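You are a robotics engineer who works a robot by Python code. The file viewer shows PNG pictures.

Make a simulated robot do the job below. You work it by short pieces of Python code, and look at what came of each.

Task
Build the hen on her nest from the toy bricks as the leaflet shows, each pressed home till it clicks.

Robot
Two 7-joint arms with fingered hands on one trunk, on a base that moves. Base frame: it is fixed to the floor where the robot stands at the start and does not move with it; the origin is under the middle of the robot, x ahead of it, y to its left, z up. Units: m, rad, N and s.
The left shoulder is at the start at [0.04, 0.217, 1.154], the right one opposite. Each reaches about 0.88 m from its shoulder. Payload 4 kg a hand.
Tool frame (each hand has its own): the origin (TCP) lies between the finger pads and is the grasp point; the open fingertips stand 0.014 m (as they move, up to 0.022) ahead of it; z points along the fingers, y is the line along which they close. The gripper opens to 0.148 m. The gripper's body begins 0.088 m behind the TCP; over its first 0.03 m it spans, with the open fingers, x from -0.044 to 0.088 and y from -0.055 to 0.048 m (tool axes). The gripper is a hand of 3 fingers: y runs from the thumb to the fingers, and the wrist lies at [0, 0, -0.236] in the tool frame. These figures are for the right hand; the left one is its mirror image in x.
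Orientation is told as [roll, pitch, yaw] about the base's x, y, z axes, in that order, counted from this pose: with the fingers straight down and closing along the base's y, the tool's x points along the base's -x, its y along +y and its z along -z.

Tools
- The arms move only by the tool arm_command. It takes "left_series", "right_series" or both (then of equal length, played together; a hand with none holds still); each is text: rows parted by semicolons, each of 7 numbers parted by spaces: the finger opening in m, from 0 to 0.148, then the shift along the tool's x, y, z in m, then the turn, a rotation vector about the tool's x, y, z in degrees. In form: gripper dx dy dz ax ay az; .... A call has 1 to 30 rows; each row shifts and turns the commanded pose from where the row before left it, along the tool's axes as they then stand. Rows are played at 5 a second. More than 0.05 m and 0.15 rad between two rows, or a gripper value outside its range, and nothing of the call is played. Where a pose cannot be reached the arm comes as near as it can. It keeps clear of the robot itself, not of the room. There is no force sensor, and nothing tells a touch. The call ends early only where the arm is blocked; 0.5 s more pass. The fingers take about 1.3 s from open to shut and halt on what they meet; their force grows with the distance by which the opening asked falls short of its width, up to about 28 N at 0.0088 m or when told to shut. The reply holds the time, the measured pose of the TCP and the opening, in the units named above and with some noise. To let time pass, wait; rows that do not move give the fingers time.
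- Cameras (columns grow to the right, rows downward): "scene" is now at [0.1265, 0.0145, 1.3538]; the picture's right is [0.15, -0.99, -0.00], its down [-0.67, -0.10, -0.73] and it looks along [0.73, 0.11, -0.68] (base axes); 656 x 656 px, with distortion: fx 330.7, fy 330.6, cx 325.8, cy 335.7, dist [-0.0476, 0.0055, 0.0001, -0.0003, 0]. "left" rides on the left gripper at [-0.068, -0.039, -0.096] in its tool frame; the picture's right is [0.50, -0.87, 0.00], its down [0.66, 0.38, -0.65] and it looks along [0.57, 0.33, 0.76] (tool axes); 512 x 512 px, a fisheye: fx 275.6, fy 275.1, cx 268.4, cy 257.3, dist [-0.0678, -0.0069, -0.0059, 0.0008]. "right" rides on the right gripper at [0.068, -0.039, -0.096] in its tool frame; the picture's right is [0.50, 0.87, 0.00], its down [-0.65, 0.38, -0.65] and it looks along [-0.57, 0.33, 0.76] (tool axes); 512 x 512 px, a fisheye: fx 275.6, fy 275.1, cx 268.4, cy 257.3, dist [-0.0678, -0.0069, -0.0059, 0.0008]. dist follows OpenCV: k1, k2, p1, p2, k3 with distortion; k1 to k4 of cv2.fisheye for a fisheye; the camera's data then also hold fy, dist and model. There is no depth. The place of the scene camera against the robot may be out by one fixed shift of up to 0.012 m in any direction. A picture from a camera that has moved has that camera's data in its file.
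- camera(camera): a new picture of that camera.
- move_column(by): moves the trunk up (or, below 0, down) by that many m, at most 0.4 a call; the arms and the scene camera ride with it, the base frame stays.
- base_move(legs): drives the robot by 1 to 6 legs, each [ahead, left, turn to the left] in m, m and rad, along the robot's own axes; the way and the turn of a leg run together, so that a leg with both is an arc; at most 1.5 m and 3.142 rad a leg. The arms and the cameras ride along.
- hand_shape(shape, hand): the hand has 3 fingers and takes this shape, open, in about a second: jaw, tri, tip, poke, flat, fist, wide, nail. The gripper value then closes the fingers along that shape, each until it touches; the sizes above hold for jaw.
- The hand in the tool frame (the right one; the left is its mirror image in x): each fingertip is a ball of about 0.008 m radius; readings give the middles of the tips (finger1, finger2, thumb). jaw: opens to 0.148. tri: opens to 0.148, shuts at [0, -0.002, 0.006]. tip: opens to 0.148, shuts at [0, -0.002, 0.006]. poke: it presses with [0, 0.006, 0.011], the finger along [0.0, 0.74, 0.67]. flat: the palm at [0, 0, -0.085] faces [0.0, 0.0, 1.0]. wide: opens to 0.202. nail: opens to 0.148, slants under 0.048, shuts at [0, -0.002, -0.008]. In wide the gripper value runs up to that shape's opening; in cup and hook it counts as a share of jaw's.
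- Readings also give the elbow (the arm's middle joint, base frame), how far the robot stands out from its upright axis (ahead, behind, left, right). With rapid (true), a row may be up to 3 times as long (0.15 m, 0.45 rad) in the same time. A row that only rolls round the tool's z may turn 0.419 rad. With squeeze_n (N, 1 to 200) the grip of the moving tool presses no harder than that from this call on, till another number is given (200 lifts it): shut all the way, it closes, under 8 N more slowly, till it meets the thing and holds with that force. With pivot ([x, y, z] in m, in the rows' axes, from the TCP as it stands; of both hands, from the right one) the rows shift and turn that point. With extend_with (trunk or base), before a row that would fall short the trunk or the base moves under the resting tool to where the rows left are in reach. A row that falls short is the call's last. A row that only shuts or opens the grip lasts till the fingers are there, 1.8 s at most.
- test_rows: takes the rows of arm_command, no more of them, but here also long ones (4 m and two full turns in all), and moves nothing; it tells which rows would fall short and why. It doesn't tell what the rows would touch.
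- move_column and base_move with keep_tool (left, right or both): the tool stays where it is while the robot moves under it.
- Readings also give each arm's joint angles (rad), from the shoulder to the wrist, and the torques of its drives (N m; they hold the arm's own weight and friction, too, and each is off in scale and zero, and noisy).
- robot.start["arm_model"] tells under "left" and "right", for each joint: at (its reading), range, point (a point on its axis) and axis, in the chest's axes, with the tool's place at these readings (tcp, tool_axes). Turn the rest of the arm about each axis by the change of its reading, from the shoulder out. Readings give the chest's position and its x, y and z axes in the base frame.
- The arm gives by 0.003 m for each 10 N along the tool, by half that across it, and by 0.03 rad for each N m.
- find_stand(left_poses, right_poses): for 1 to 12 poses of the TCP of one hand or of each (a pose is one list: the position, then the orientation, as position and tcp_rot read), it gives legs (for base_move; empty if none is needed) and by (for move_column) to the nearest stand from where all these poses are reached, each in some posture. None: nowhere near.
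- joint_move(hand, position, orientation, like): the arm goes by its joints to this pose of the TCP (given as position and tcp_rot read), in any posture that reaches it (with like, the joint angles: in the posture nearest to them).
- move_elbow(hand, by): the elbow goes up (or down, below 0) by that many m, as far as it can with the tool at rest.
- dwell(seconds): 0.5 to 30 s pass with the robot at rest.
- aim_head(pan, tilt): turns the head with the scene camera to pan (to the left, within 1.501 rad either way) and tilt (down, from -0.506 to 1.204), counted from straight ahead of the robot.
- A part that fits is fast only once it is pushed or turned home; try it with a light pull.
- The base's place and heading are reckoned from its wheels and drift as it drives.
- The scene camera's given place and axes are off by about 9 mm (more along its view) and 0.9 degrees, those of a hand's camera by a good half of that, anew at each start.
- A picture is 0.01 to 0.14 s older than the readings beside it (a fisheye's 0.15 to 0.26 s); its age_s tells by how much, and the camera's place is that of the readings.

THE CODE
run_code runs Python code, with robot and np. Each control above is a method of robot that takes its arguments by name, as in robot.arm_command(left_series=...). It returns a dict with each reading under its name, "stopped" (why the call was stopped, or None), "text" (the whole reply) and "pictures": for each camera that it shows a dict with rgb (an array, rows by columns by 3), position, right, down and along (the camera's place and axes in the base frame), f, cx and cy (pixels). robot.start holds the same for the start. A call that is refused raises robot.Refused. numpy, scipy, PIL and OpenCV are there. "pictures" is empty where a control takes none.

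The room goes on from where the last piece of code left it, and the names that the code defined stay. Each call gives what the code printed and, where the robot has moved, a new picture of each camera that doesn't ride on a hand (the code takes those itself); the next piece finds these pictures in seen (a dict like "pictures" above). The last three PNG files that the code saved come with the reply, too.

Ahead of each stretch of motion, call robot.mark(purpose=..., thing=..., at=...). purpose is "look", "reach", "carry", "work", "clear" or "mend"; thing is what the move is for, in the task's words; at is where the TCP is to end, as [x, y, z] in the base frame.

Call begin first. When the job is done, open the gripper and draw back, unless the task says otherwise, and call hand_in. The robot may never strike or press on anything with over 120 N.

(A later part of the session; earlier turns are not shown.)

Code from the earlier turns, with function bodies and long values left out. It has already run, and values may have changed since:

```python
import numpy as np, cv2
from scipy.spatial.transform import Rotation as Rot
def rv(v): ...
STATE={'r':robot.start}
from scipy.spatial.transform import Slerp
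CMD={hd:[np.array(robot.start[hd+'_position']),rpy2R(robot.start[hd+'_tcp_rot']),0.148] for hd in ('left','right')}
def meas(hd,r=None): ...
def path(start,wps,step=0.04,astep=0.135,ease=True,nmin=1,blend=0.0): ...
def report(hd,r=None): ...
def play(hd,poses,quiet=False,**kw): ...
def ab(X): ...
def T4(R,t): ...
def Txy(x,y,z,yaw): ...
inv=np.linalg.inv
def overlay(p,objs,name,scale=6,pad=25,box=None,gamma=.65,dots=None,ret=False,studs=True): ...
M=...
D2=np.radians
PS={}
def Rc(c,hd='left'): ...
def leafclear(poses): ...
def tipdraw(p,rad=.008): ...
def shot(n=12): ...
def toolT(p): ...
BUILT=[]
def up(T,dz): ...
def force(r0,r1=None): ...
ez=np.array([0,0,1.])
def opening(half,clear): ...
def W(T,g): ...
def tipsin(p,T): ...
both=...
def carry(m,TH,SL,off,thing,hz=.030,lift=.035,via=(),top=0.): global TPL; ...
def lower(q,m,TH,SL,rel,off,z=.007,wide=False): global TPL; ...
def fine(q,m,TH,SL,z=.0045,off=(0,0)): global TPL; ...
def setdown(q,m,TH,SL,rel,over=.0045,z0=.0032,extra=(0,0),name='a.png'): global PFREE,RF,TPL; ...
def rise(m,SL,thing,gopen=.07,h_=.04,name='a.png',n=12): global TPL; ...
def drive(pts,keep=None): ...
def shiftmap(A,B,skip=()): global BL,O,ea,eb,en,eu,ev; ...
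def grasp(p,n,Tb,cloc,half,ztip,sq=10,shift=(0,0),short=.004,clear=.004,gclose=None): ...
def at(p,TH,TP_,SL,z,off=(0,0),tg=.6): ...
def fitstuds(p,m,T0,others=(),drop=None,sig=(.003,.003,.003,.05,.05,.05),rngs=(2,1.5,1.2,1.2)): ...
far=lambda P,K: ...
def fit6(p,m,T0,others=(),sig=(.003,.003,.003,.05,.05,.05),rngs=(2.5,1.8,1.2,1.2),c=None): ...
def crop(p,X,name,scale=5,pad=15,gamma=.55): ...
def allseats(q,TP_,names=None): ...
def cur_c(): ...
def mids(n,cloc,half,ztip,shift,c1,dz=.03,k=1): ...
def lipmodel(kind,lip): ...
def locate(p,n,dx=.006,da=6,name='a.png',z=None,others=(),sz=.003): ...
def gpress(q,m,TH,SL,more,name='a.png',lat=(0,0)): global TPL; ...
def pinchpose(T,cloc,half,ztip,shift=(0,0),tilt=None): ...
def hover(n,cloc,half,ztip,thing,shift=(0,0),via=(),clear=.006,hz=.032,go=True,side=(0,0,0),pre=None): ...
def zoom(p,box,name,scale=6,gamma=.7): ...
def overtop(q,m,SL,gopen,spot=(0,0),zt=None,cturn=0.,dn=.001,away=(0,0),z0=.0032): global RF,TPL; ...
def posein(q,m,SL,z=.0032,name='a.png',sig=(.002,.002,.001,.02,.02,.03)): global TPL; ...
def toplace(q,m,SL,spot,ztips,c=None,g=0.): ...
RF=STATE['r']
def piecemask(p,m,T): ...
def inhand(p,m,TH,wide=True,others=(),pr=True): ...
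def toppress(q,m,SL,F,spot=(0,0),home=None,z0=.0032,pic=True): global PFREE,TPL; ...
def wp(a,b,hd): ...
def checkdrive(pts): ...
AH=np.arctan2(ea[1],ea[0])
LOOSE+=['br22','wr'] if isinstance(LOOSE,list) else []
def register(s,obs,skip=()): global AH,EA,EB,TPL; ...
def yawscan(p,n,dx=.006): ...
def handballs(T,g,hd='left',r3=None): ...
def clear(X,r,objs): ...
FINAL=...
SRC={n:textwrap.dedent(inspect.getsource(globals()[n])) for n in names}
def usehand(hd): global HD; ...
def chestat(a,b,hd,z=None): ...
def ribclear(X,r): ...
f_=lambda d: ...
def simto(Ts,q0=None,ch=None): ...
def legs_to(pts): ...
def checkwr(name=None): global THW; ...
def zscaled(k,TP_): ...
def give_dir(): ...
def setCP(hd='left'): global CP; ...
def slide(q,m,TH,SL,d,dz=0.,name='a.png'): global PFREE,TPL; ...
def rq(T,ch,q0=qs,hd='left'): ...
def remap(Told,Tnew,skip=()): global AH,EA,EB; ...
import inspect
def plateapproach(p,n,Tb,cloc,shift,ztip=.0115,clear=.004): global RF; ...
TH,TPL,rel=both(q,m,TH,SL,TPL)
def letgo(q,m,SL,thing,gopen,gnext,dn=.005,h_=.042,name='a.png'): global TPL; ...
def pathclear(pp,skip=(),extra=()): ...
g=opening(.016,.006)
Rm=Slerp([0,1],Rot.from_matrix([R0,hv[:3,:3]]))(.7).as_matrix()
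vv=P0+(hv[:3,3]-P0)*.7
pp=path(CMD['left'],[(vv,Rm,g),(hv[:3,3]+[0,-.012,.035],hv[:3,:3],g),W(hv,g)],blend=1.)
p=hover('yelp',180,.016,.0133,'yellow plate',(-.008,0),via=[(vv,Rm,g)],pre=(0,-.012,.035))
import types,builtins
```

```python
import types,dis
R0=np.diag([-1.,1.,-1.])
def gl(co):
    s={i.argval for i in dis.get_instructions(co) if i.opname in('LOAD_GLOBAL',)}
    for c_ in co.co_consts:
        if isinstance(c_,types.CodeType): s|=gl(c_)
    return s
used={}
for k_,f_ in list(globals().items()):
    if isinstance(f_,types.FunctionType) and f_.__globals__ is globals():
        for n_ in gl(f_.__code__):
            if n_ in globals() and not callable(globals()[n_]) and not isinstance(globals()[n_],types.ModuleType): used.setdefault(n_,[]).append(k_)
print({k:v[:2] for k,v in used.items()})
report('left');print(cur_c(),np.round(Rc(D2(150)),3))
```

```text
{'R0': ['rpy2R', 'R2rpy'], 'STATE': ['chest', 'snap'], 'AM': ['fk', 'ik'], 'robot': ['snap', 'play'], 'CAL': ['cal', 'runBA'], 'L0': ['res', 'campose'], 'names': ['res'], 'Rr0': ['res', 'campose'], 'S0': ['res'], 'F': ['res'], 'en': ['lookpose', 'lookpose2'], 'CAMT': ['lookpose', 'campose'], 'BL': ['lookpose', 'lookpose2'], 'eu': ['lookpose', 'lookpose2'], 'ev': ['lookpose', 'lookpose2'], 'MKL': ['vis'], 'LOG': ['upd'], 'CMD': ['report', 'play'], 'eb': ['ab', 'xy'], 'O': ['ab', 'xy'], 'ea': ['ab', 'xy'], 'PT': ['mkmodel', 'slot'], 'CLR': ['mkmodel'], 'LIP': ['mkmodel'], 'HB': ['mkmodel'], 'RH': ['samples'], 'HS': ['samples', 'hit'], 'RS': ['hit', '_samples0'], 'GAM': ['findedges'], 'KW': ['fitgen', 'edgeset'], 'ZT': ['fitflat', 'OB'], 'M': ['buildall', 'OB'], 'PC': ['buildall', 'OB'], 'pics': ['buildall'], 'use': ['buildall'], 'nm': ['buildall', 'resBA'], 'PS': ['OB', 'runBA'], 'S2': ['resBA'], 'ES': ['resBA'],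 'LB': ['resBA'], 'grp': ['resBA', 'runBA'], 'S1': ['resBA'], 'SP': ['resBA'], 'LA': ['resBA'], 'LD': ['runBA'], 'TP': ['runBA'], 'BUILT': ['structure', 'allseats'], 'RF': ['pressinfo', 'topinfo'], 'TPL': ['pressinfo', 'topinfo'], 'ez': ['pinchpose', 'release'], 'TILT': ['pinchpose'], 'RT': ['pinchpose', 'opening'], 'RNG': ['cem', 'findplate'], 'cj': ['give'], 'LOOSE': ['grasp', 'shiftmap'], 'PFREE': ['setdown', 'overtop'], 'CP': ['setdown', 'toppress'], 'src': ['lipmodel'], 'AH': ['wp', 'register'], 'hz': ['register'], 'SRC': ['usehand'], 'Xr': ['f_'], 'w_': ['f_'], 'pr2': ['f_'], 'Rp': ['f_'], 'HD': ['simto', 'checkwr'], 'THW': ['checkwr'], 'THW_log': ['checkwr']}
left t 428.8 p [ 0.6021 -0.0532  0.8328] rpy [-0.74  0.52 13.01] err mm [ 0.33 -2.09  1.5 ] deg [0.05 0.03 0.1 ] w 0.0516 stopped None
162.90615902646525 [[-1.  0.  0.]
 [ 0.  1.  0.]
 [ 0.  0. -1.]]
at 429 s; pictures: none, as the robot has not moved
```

```python
p=shot();Tb=locate(p,'yelp',.003,2,None)
Tb=up(Tb,.780-Tb[2,3])
q,Tb=plateapproach(p,'yelp',Tb,180,(-.008,0),ztip=.0135)
print(tipsin(q,up(Tb,.780-Tb[2,3])))
```

```text
yelp score 10.5 moved [0. 0.] (array([617.53, -39.58, 777.93]), array([ 0.  ,  0.  , 37.96])) 245 0.96
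left t 431.2 p [ 0.5989 -0.0527  0.801 ] rpy [ 0.11 -0.23 68.01] err mm [-0.06 -1.88  0.87] deg [0.2  0.04 0.12] w 0.0487 stopped None
yelp score 11.1 moved [-0.8 -1.8] (array([616.78, -41.38, 777.  ]), array([ 0.  ,  0.  , 37.75])) 274 0.96
[[-4.7, 30.5, 17.8], [-51.9, 3.2, 17.2], [-4.3, -25.5, 16.9]] [[-0.0281, 0.0158, 0.006], [0.0264, 0.016, 0.0065], [-0.0002, -0.0328, 0.0067]]
[[-4.7, 30.5, 14.8], [-51.9, 3.2, 14.2], [-4.3, -25.5, 13.9]]
at 431 s; pictures: scene, a.png
```

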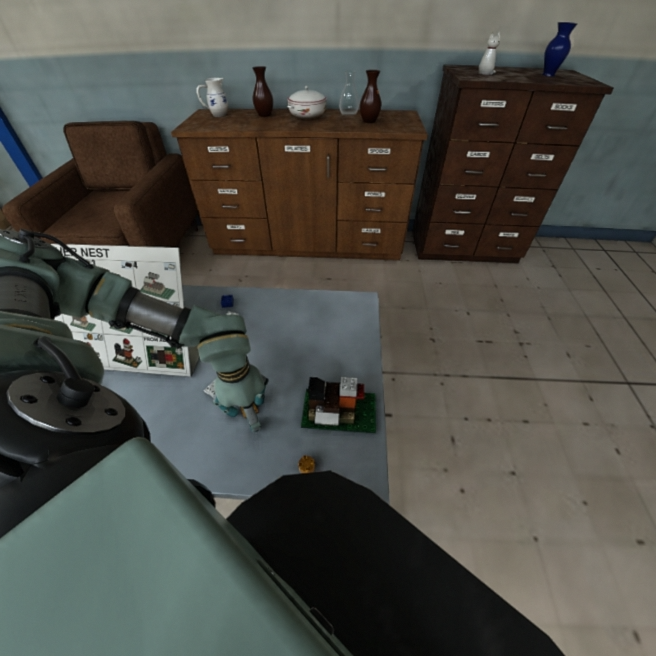

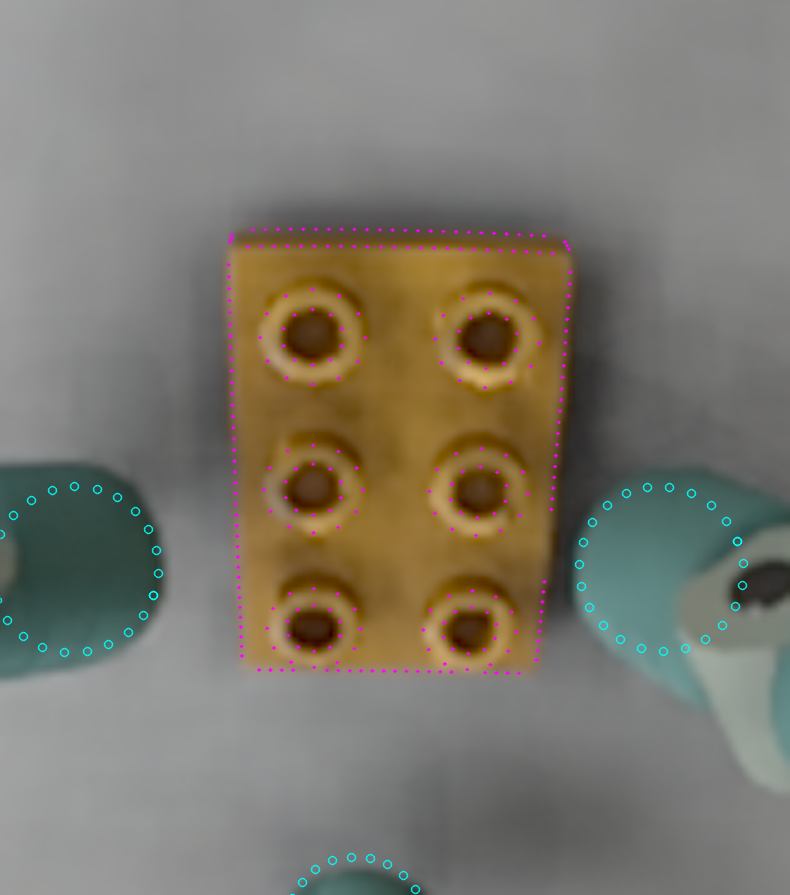

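```python
P_,R_,g_=CMD['left'];P_=P_+Tb[:3,:3]@np.array([.0024,-.0022,-.0018])
play('left',[(P_,R_,g_)]*2+[(P_,R_,.0265)]*3,squeeze_n=7);print(force(RF).round(1),STATE['r']['left_fingertips'])
m=M['p23'];q=shot(8);Tt=up(Tb,.779-Tb[2,3]);TH=inhand(q,m,inv(toolT(q))@Tt)
overlay(q,[(m,toolT(q)@TH)],'b.png',4,50,dots=tipdraw(q,.008),gamma=.55)
```

```text
left t 434.0 p [ 0.6011 -0.052   0.7996] rpy [ 0.11 -0.23 68.01] err mm [-1.1  -0.91  1.27] deg [0.2  0.04 0.12] w 0.0293 stopped None
[ 0.6 -0.3 -2.8] [[-0.0143, 0.0122, 0.0039], [0.0121, 0.0066, 0.0026], [0.0, -0.0204, 0.0056]]
score 11.5 n 226 med 0.193 inl 0.94 sd deg [0.68 0.35 0.24] 
 tips in piece [[-7.2, 19.8, 17.1], [-29.3, 4.3, 18.4], [-7.7, -15.8, 14.6]] world (array([614.89, -42.22, 778.34]), array([-1.18, -0.96, 45.12]))
at 434 s; pictures: scene, b.png
```

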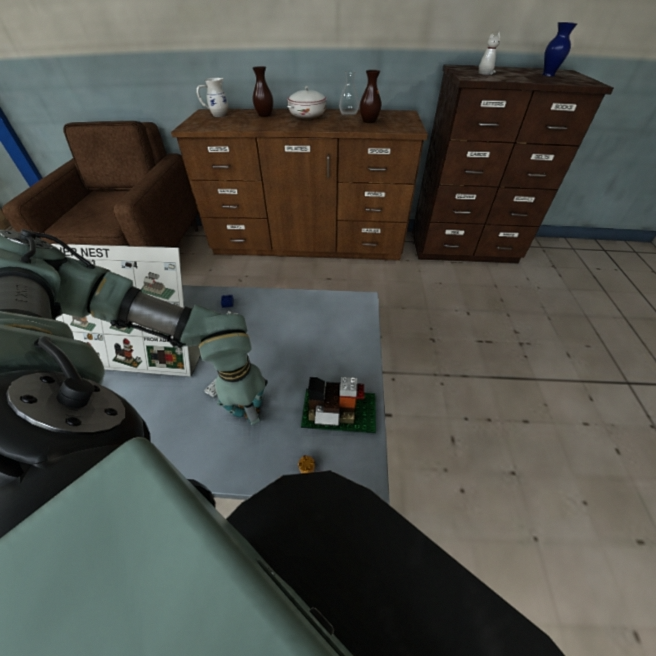

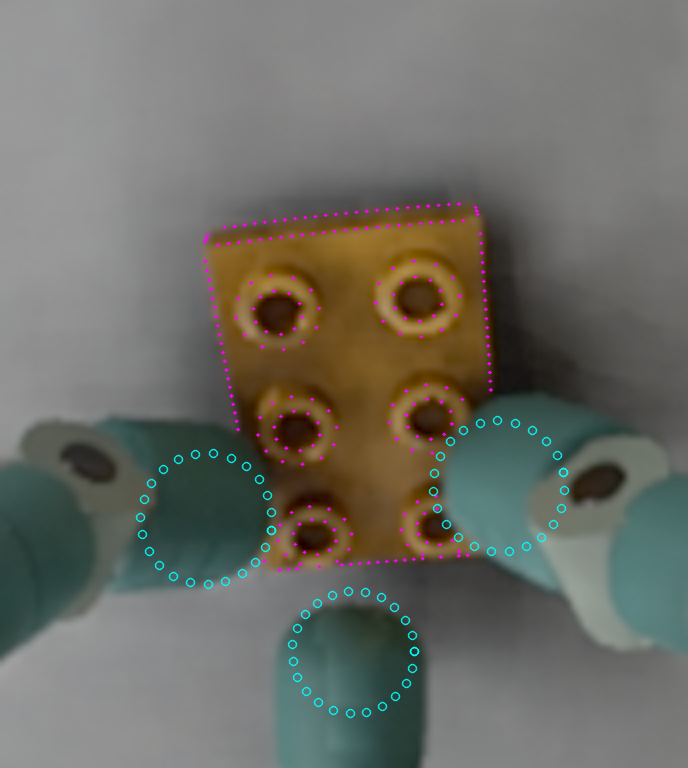

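```python
SL=FINAL['yelp'][1]
robot.mark(purpose='carry',thing='yellow plate',at=list(map(float,(TPL@SL@inv(TH))[:3,3])))
P_,R_,g_=CMD['left']
play('left',[(P_+ez*z_,R_,g_) for z_ in (.004,.010,.017,.022,.022)]);print(force(RF).round(1),STATE['r']['left_fingertips'])
q=shot(8);TH=inhand(q,m,TH)
overlay(q,[(m,toolT(q)@TH)],'b.png',4,50,dots=tipdraw(q,.008),gamma=.55)
```

```text
left t 435.4 p [ 0.6019 -0.0513  0.8188] rpy [ 0.11 -0.23 67.9 ] err mm [-0.3  -0.21 -1.53] deg [0.2  0.04 0.  ] w 0.0289 stopped None
[ 0.8 -0.7 -4.8] [[-0.0143, 0.0122, 0.0039], [0.0127, 0.0067, 0.0018], [0.0, -0.0204, 0.0056]]
score 11.4 n 216 med 0.212 inl 0.93 sd deg [0.71 0.35 0.25] 
 tips in piece [[-5.6, 20.0, 16.9], [-28.6, 5.0, 20.0], [-7.1, -15.6, 15.3]] world (array([614.73, -43.3 , 798.99]), array([ 0.09, -2.35, 46.61]))
at 435 s; pictures: scene, b.png
```

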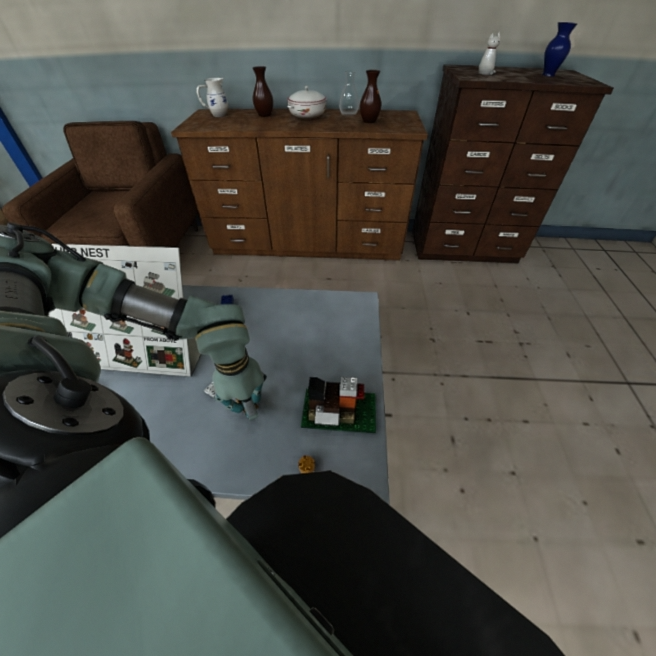

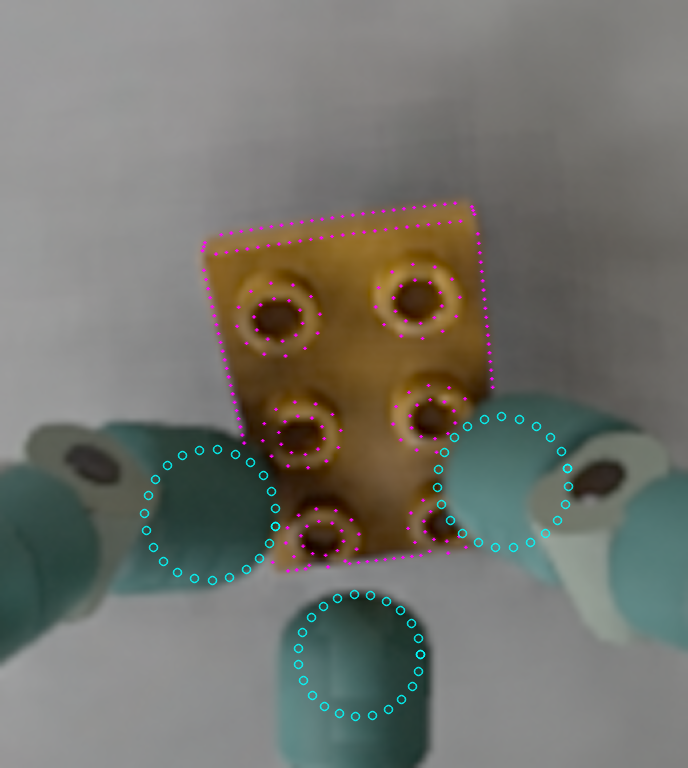

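```python
LOOSE.remove('yelp')
Tt=TPL@SL@Txy(0,0,.02,0)@inv(TH);P_,R_,g_=CMD['left']
sl_=Slerp([0,1],Rot.from_matrix([R_,Tt[:3,:3]]));v1=P_+(Tt[:3,3]-P_)*.25;v1[2]=Tt[2,3]+.005
via=[(v1,sl_(.42).as_matrix(),g_)]
d_=P_-Tt[:3,3];d_[2]=0;d_=d_/np.linalg.norm(d_)*.03
pp=path(CMD['left'],[(P_+[0,0,.03],R_,g_)]+via+[(Tt[:3,3]+d_+[0,0,.012],Tt[:3,:3],g_),W(Tt,g_)],blend=.8)
print(pathclear(pp));print([round((T4(R,P)@TH)[2,3],3) for P,R,g in pp])
assert min(a for a,b in pathclear(pp))>15
q,TH,rel=carry(m,TH,SL,(0,0),'yellow plate',hz=.02,lift=.03,via=via,top=0.)
```

```text
[(78, 'wp'), (84, 'blks'), (75, 'blks'), (68, 'blks'), (63, 'blks'), (59, 'blks'), (56, 'blks'), (57, 'blks'), (56, 'blks'), (51, 'blks'), (44, 'blks'), (39, 'blks'), (36, 'blks'), (36, 'blks'), (37, 'blks'), (38, 'blks'), (38, 'blks'), (38, 'w22a'), (31, 'w22a'), (25, 'w22a'), (21, 'w22a')]
[np.float64(0.818), np.float64(0.837), np.float64(0.849), np.float64(0.86), np.float64(0.872), np.float64(0.883), np.float64(0.894), np.float64(0.906), np.float64(0.913), np.float64(0.915), np.float64(0.916), np.float64(0.917), np.float64(0.917), np.float64(0.918), np.float64(0.918), np.float64(0.919), np.float64(0.92), np.float64(0.92), np.float64(0.919), np.float64(0.913), np.float64(0.909)]
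24 every row is in reach leaflet 0.119 (np.float64(0.183), array([ 1.29,  0.94, -1.49,  2.08, -2.39,  1.9 , -1.62]), np.float64(0.0002))
left t 440.7 p [ 0.6464 -0.254   0.9291] rpy [  0.97   2.41 -64.06] err mm [-2.07 -2.69 -1.27] deg [ 0.25  0.03 -0.05] w 0.0289 stopped None
[1.314, 0.941, -1.538, 2.1, -2.375, 1.864, -1.571] [[-0.0143, 0.0122, 0.0039], [0.0127, 0.0067, 0.0018], [0.0, -0.0204, 0.0056]]
score 10.4 n 218 med 0.164 inl 0.92 sd deg [0.77 0.38 0.31] 
 tips in piece [[-5.4, 20.5, 15.7], [-28.4, 5.8, 20.0], [-7.1, -15.1, 15.5]] world (array([ 644.03, -268.38,  908.37]), array([  2.32,  -1.52, -85.17]))
plate (array([ 644.05, -241.96,  785.45]), array([ -0.01,  -0.01, -85.26])) n 955 med 0.109 inl 0.95
piece in its slot: mm, deg (array([ 2.34, -2.21, 20.52]), array([ 2.33, -1.51,  0.09]))
at 441 s; pictures: scene, a.png
```

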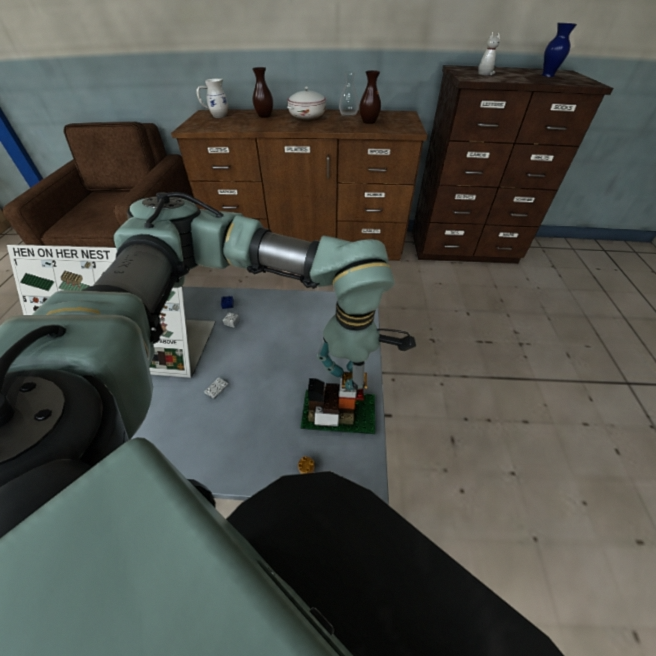

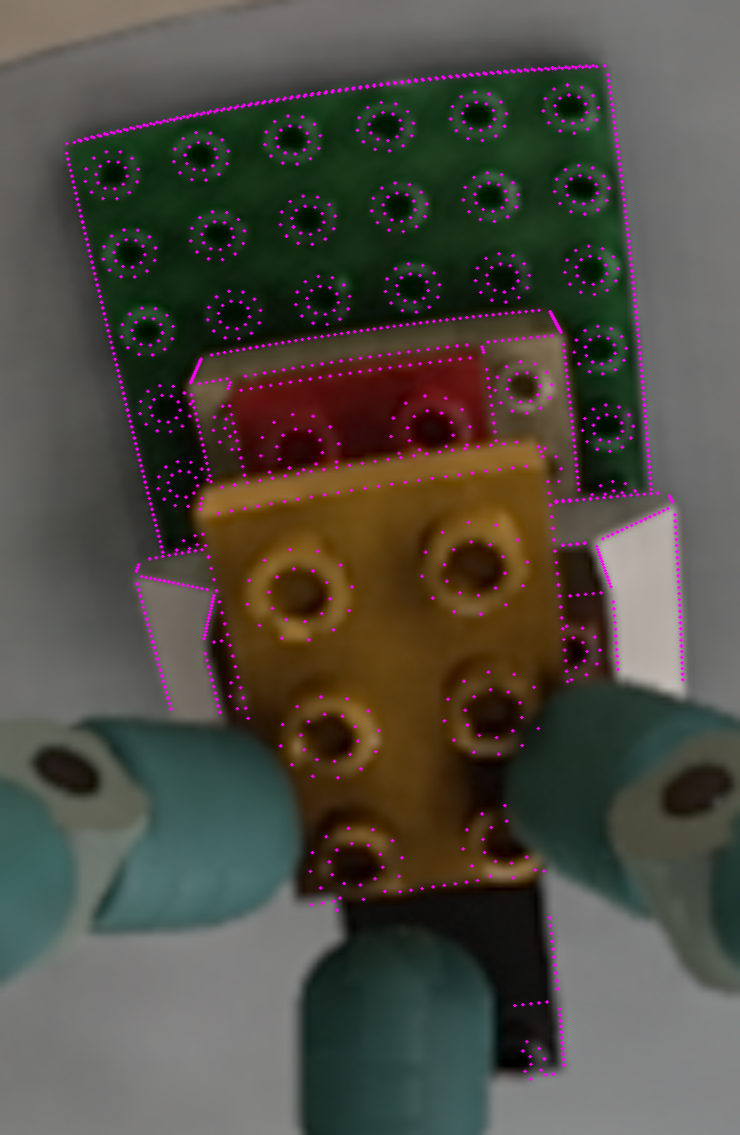

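```python
w=at(q,TH,TPL,SL,.0062,(.0004,-.0005),tg=.8)
pp=path(CMD['left'],[w],step=.006,astep=.05,ease=False);pp+=[pp[-1]]*3
play('left',pp);q=shot();TH,TPL,rel=both(q,m,TH,SL,TPL)
```

```text
left t 442.0 p [ 0.6488 -0.2508  0.9144] rpy [ -0.4    4.13 -64.11] err mm [-1.94 -1.16 -1.84] deg [0.14 0.06 0.08] w 0.0289 stopped None
score 10.7 n 218 med 0.158 inl 0.94 sd deg [0.77 0.47 0.31] 
 tips in piece [[-5.5, 20.5, 15.6], [-28.5, 5.8, 19.8], [-7.3, -15.1, 15.0]] world (array([ 647.57, -265.84,  893.67]), array([ -0.36,  -0.65, -85.05]))
plate (array([ 644.38, -242.26,  785.05]), array([ -0.05,  -0.09, -85.4 ])) n 1037 med 0.114 inl 0.94
piece in its slot: mm, deg (array([-0.07,  1.2 ,  6.19]), array([-0.32, -0.56,  0.34]))
at 442 s; pictures: scene, a.png
```

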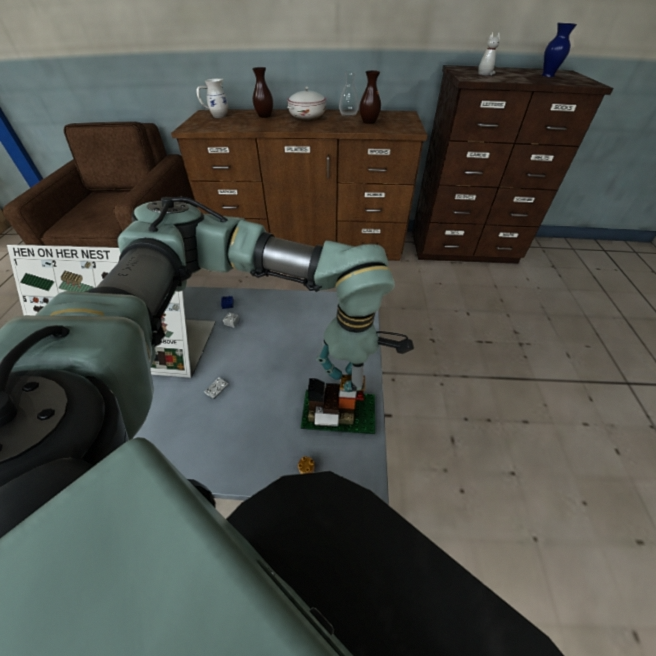

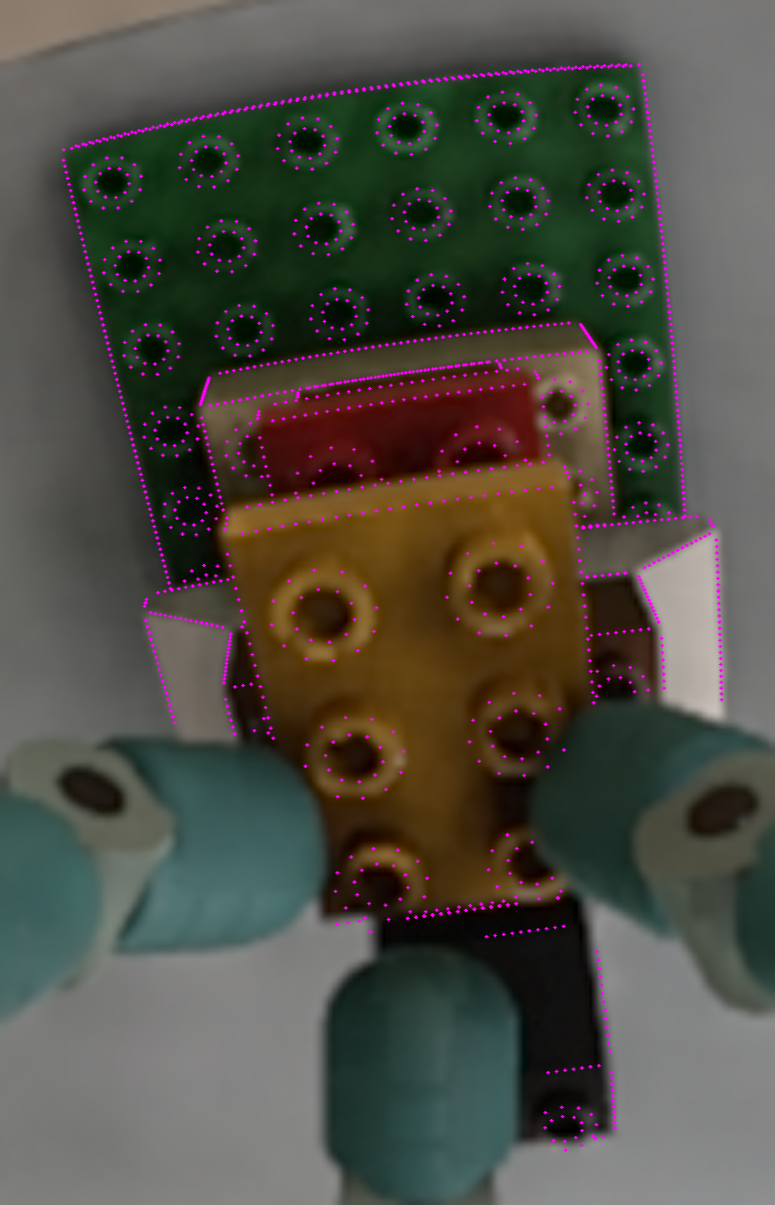

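```python
robot.mark(purpose='work',thing='yellow plate',at=list(map(float,(TPL@SL@inv(TH))[:3,3])))
setCP()
q,TH,rel=setdown(q,m,TH,SL,rel,over=.0022,extra=(0,.0001))
```

```text
CP [ 0.02  0.17 -1.  ]
left t 443.1 p [ 0.649  -0.2493  0.9118] rpy [ -0.4    4.01 -64.11] err mm [-0.69  0.13  0.75] deg [0.03 0.01 0.08] w 0.0289 stopped None
F [-0.1 -0.5  4.2] [[-0.0133, 0.0125, 0.004], [0.0127, 0.0067, 0.0018], [0.0, -0.0204, 0.0056]]
score 10.8 n 221 med 0.152 inl 0.94 sd deg [0.77 0.45 0.29] 
 tips in piece [[-6.4, 20.5, 15.8], [-28.5, 6.0, 19.7], [-7.5, -15.0, 14.8]] world (array([ 647.17, -264.84,  890.63]), array([ -1.04,  -0.22, -84.62]))
plate (array([ 645.66, -242.68,  784.73]), array([ -0.06,  -0.08, -85.38])) n 1026 med 0.121 inl 0.92
piece in its slot: mm, deg (array([-1.65, -0.39,  3.47]), array([-0.98, -0.14,  0.75]))
at 443 s; pictures: scene, a.png
```

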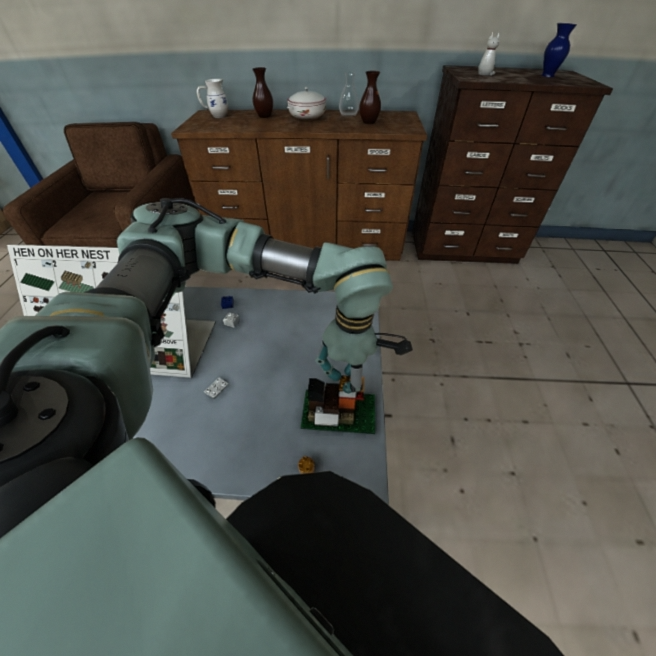

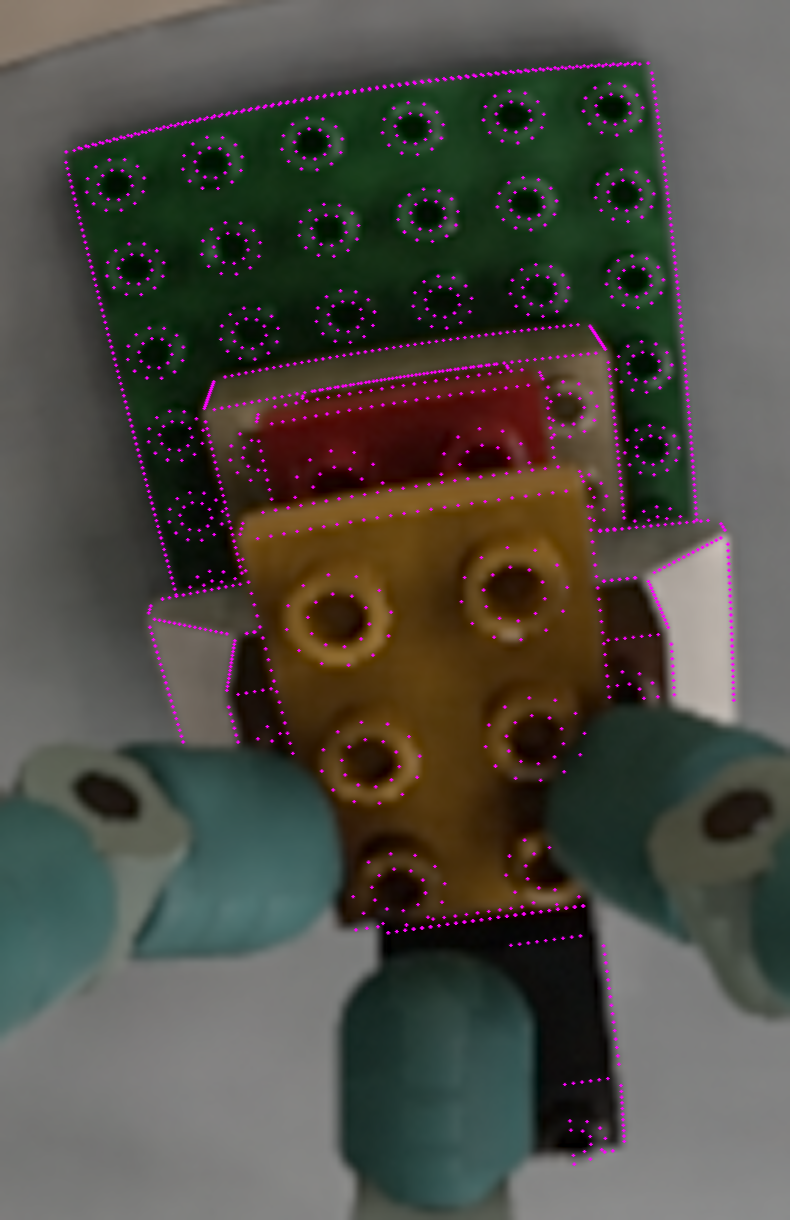

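```python
q,TH,rel=slide(q,m,TH,SL,(.0016,.0005),dz=.0005)
```

```text
left t 443.8 p [ 0.6489 -0.2512  0.9109] rpy [ -0.52   4.13 -64.11] err mm [-1.42 -0.22 -0.65] deg [0.09 0.16 0.09] w 0.0289 stopped None
F [-0.6  1.2  3.6]
score 10.7 n 221 med 0.148 inl 0.93 sd deg [0.74 0.5  0.27] 
 tips in piece [[-6.5, 20.5, 14.7], [-28.6, 6.1, 18.4], [-7.5, -15.0, 14.2]] world (array([ 645.85, -266.56,  890.58]), array([ -0.39,   0.78, -84.73]))
plate (array([ 643.71, -243.06,  785.02]), array([ -0.04,  -0.07, -85.41])) n 1002 med 0.121 inl 0.96
piece in its slot: mm, deg (array([-0.28,  0.17,  3.13]), array([-0.35,  0.85,  0.68]))
at 444 s; pictures: scene, a.png
```

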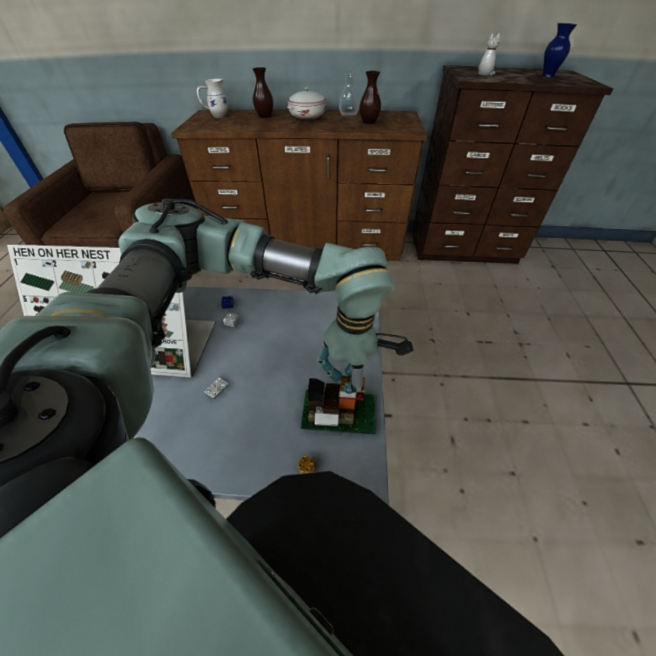

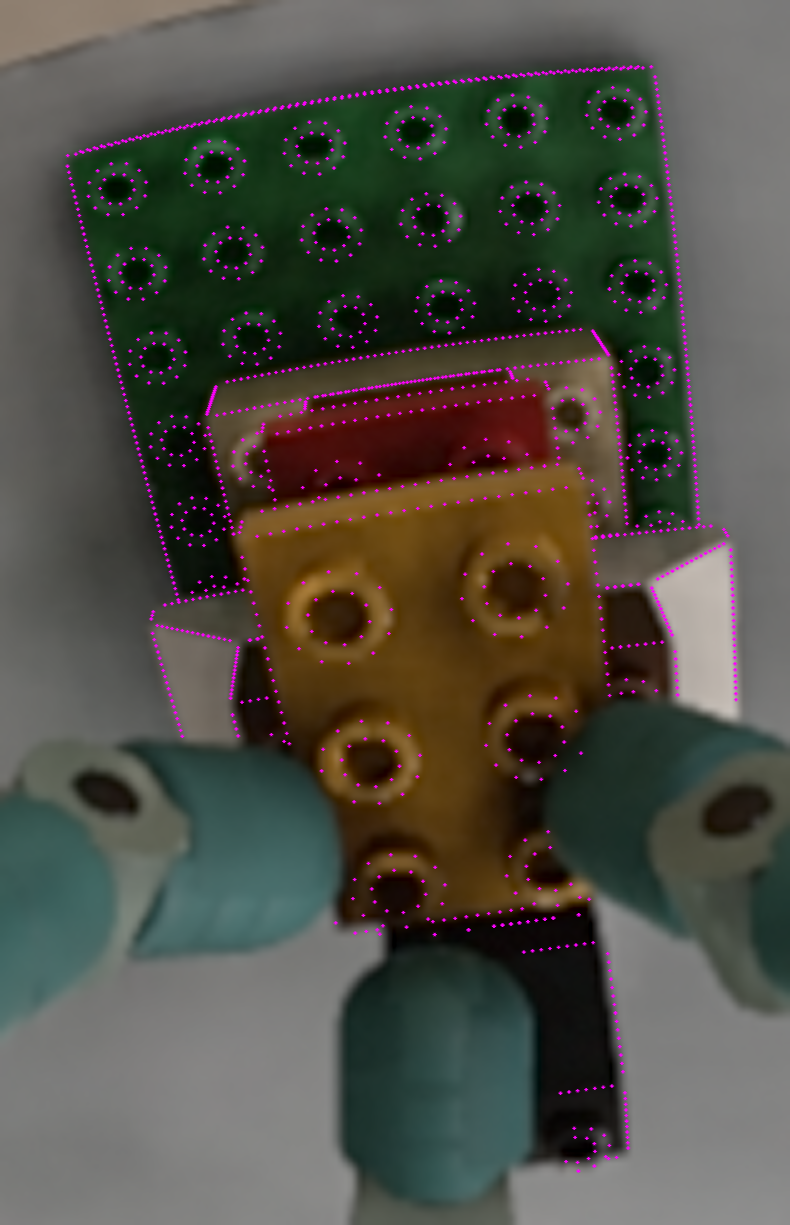

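```python
q,TH,rel=gpress(q,m,TH,SL,.0055,lat=(.0005,0))
```

```text
left t 444.7 p [ 0.6485 -0.2505  0.9092] rpy [ -0.52   3.95 -64.29] err mm [-1.97  0.05  3.15] deg [-0.07  0.09 -0.08] w 0.0294 stopped None
F [-2.2  0.3  9.9] [[-0.0133, 0.0125, 0.004], [0.0127, 0.0067, 0.0018], [0.0008, -0.0223, 0.005]]
score 10.5 n 221 med 0.131 inl 0.97 sd deg [0.75 0.5  0.27] 
 tips in piece [[-6.4, 21.0, 14.3], [-28.7, 6.7, 17.8], [-7.7, -16.6, 15.1]] world (array([ 645.25, -265.46,  888.93]), array([  0.74,   1.84, -84.49]))
plate (array([ 643.02, -242.09,  784.66]), array([ -0.06,  -0.04, -85.32])) n 1008 med 0.113 inl 0.95
piece in its slot: mm, deg (array([-0.45,  0.22,  1.85]), array([0.8 , 1.88, 0.84]))
at 445 s; pictures: scene, a.png
```

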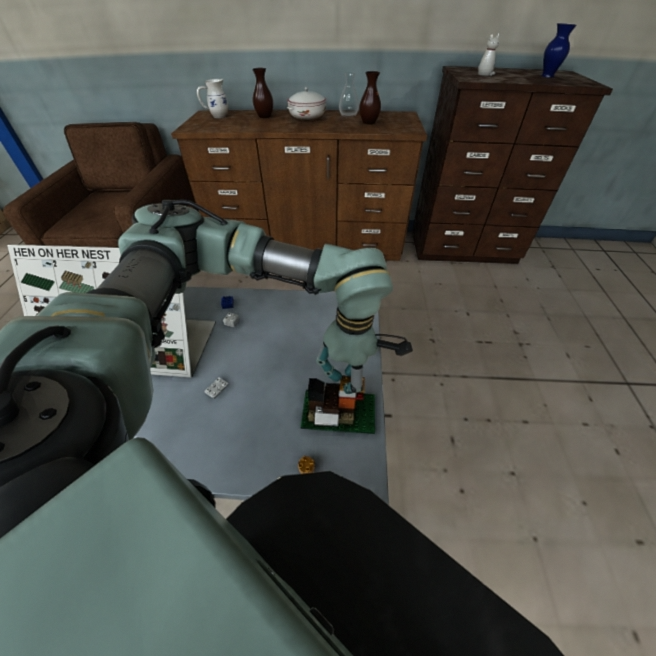

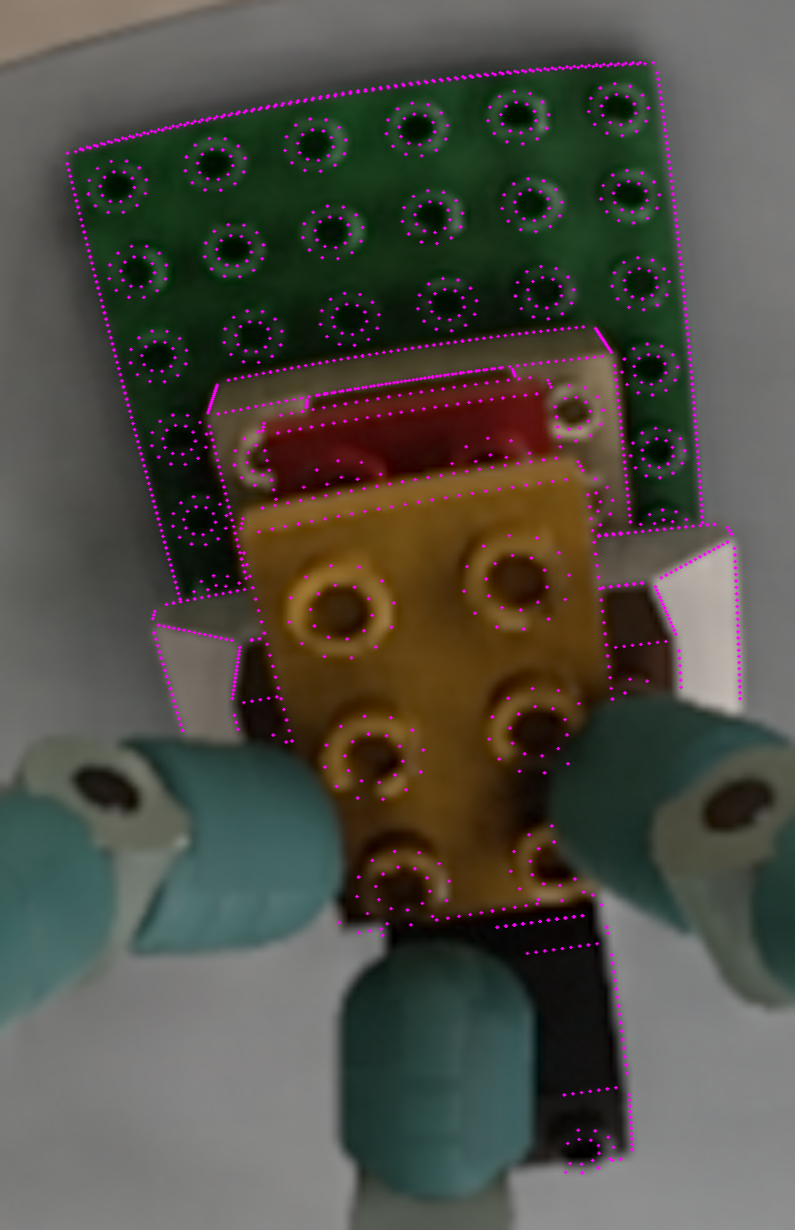

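```python
q=overtop(q,m,SL,opening(.016,.001),(-.0085,0),dn=.002,z0=.002,zt=m['H']+.0025+.0041+.0093+.006+.004)
rel=posein(q,m,SL,.002,'a.png',sig=(.002,.002,.002,.08,.05,.03))
```

```text
left t 448.5 p [ 0.6444 -0.258   0.9224] rpy [  0.11   0.34 -55.52] err mm [-1.64 -0.36 -0.28] deg [ 0.35  0.1  -0.2 ] w 0.0002 stopped None
plate (array([ 644.77, -243.03,  785.13]), array([ -0.  ,   0.02, -84.56])) n 936 med 0.101 inl 0.92
tips in slot [[-6.2, 5.4, 28.2], [-16.4, -0.1, 28.3], [-6.1, -5.2, 28.0]]
piece in its slot (array([-0.55,  0.32,  1.77]), array([4.8 , 2.01, 0.51])) med 0.21 tips [[-6.2, 5.4, 28.2], [-16.4, -0.1, 28.3], [-6.2, -5.1, 28.0]]
at 449 s; pictures: scene, a.png
```

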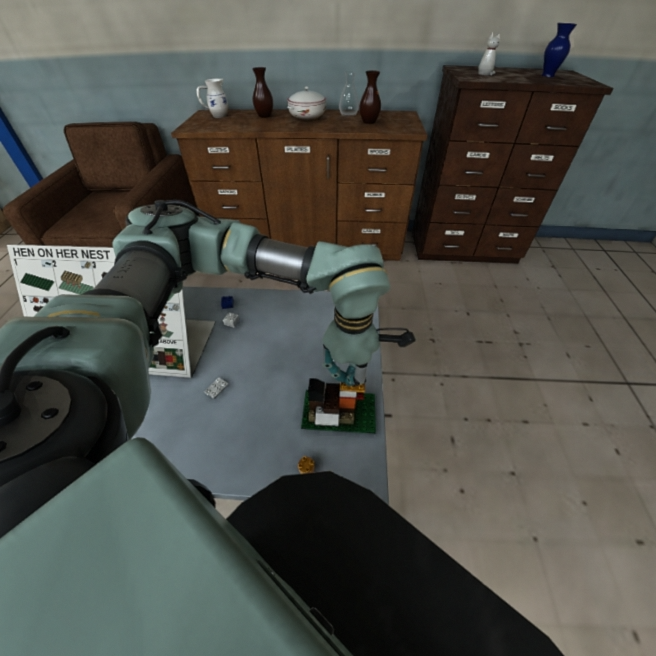

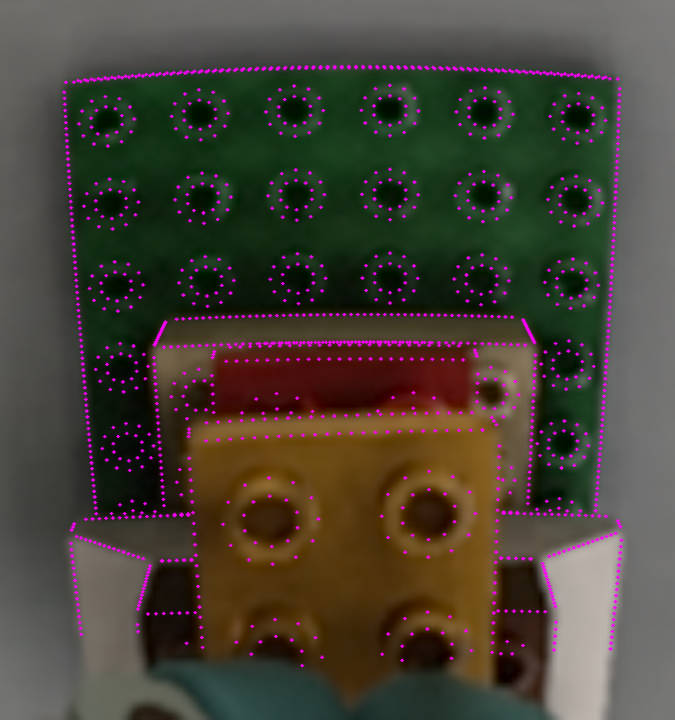

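```python
q=toppress(q,m,SL,21,(-.0085,.001),z0=.0025)
rel=posein(q,m,SL,.0005,'a.png',sig=(.002,.002,.002,.08,.05,.03))
```

```text
left t 450.0 p [ 0.6463 -0.2577  0.9142] rpy [  0.34   0.11 -55.29] err mm [-1.03 -0.9   7.87] deg [ 0.29 -0.22  0.03] w 0.0002 stopped None
plate (array([ 644.64, -243.54,  785.7 ]), array([ -0.04,  -0.07, -84.71])) n 945 med 0.114 inl 0.92
F [-1.4  3.2 20.1] tips in slot [[-5.8, 7.1, 19.7], [-14.5, 1.6, 19.7], [-5.7, -3.4, 19.5]]
piece in its slot (array([-0.22,  0.24,  0.2 ]), array([0.11, 1.67, 0.07])) med 0.14 tips [[-5.6, 7.0, 19.7], [-14.4, 1.5, 19.7], [-5.6, -3.5, 19.4]]
at 450 s; pictures: scene, a.png
```

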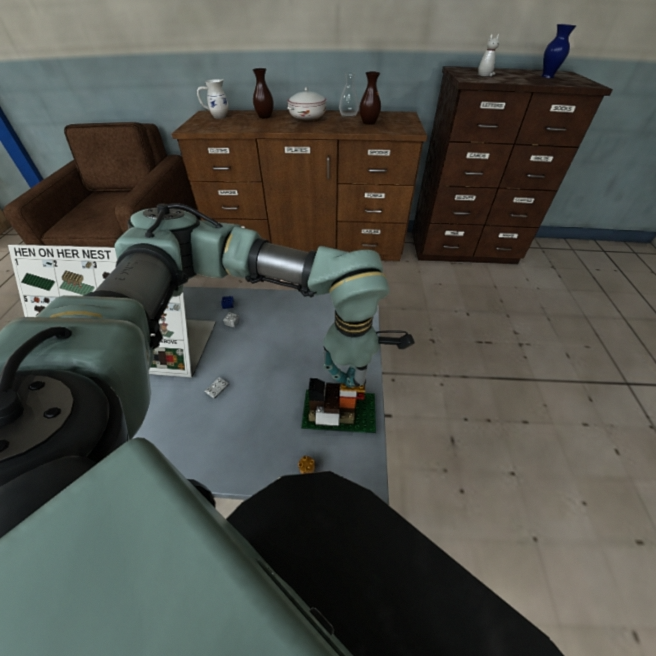

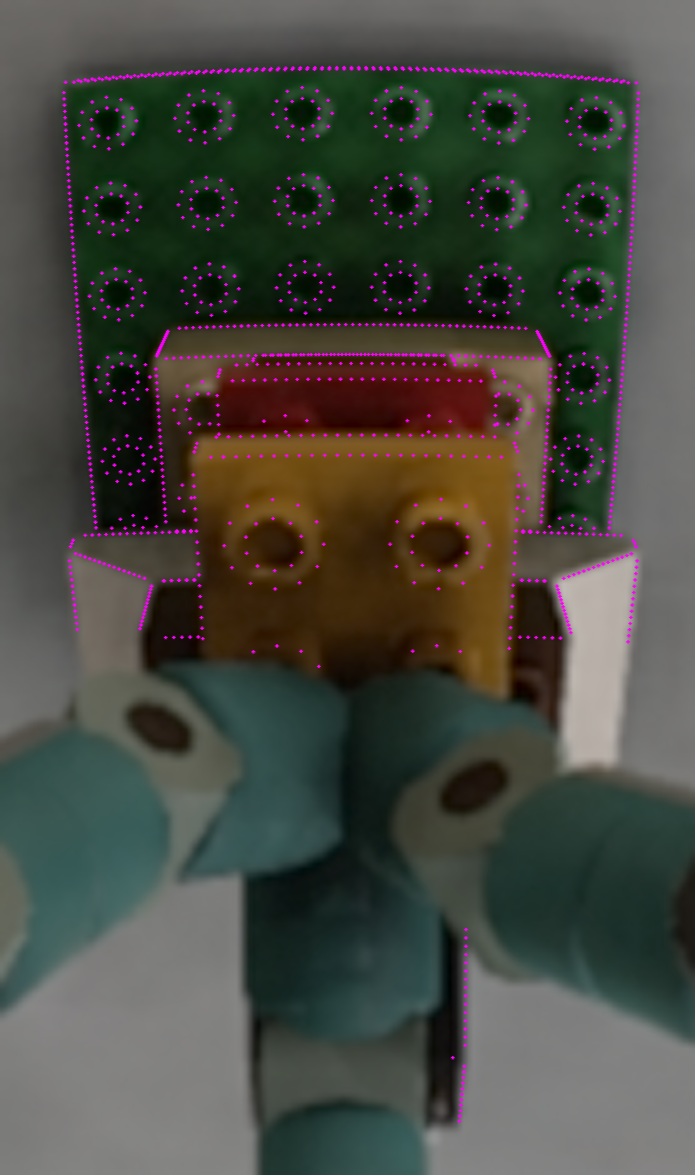

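```python
q,rel=rise(m,SL,'yellow plate',opening(.016,.006))
BUILT.append(('yelp',m,SL))
print(ab(PS['w22b'][:2]),np.degrees(PS['w22b'][2]-AH))
for tl in (0,8,14,20):
  TILT=tl
  for cl in (90,180):
    print(tl,cl,round((np.degrees(PS['w22b'][2]-AH)+cl)%360),end=' ');p=hover('w22b',cl,.016,.0165,'white brick',go=False)
TILT=0
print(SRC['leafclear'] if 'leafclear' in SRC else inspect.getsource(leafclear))
```

```text
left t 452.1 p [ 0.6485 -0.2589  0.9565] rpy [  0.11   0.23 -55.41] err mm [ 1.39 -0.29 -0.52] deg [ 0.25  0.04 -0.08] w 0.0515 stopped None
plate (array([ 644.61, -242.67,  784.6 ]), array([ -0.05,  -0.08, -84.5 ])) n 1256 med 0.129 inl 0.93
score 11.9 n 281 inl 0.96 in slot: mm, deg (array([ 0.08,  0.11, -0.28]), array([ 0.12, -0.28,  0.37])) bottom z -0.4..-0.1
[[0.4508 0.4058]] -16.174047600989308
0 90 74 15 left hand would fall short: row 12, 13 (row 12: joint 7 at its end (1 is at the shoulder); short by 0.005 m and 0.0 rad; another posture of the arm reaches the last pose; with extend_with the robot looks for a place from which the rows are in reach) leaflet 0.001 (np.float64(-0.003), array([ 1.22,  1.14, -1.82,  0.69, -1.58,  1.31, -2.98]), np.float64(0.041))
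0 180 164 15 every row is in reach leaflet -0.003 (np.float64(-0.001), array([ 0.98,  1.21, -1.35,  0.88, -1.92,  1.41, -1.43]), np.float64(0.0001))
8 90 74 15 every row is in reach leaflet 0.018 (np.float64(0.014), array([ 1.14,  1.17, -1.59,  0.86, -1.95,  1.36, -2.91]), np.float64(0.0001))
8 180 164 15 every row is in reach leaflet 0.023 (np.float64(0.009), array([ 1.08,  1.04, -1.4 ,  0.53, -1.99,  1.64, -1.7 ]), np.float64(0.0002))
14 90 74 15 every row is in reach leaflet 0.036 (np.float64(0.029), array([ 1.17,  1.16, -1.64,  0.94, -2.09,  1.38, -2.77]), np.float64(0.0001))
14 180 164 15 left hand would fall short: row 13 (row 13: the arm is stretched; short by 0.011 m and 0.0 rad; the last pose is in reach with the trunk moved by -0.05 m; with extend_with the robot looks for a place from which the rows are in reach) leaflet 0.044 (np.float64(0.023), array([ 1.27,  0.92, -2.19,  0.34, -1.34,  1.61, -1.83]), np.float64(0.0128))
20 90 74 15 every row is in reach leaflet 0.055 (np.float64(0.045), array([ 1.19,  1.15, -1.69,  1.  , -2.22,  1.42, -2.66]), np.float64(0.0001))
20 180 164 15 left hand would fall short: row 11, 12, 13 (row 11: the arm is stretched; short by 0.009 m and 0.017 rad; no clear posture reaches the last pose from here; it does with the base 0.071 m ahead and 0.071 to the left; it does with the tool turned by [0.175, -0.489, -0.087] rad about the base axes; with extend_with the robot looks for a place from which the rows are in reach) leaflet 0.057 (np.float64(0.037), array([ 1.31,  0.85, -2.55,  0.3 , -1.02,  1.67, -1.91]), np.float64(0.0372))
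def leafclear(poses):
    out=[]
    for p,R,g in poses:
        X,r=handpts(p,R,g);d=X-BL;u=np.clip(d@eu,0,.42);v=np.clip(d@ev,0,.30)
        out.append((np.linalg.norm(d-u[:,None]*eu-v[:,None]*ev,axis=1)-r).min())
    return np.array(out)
at 452 s; pictures: scene, a.png
```

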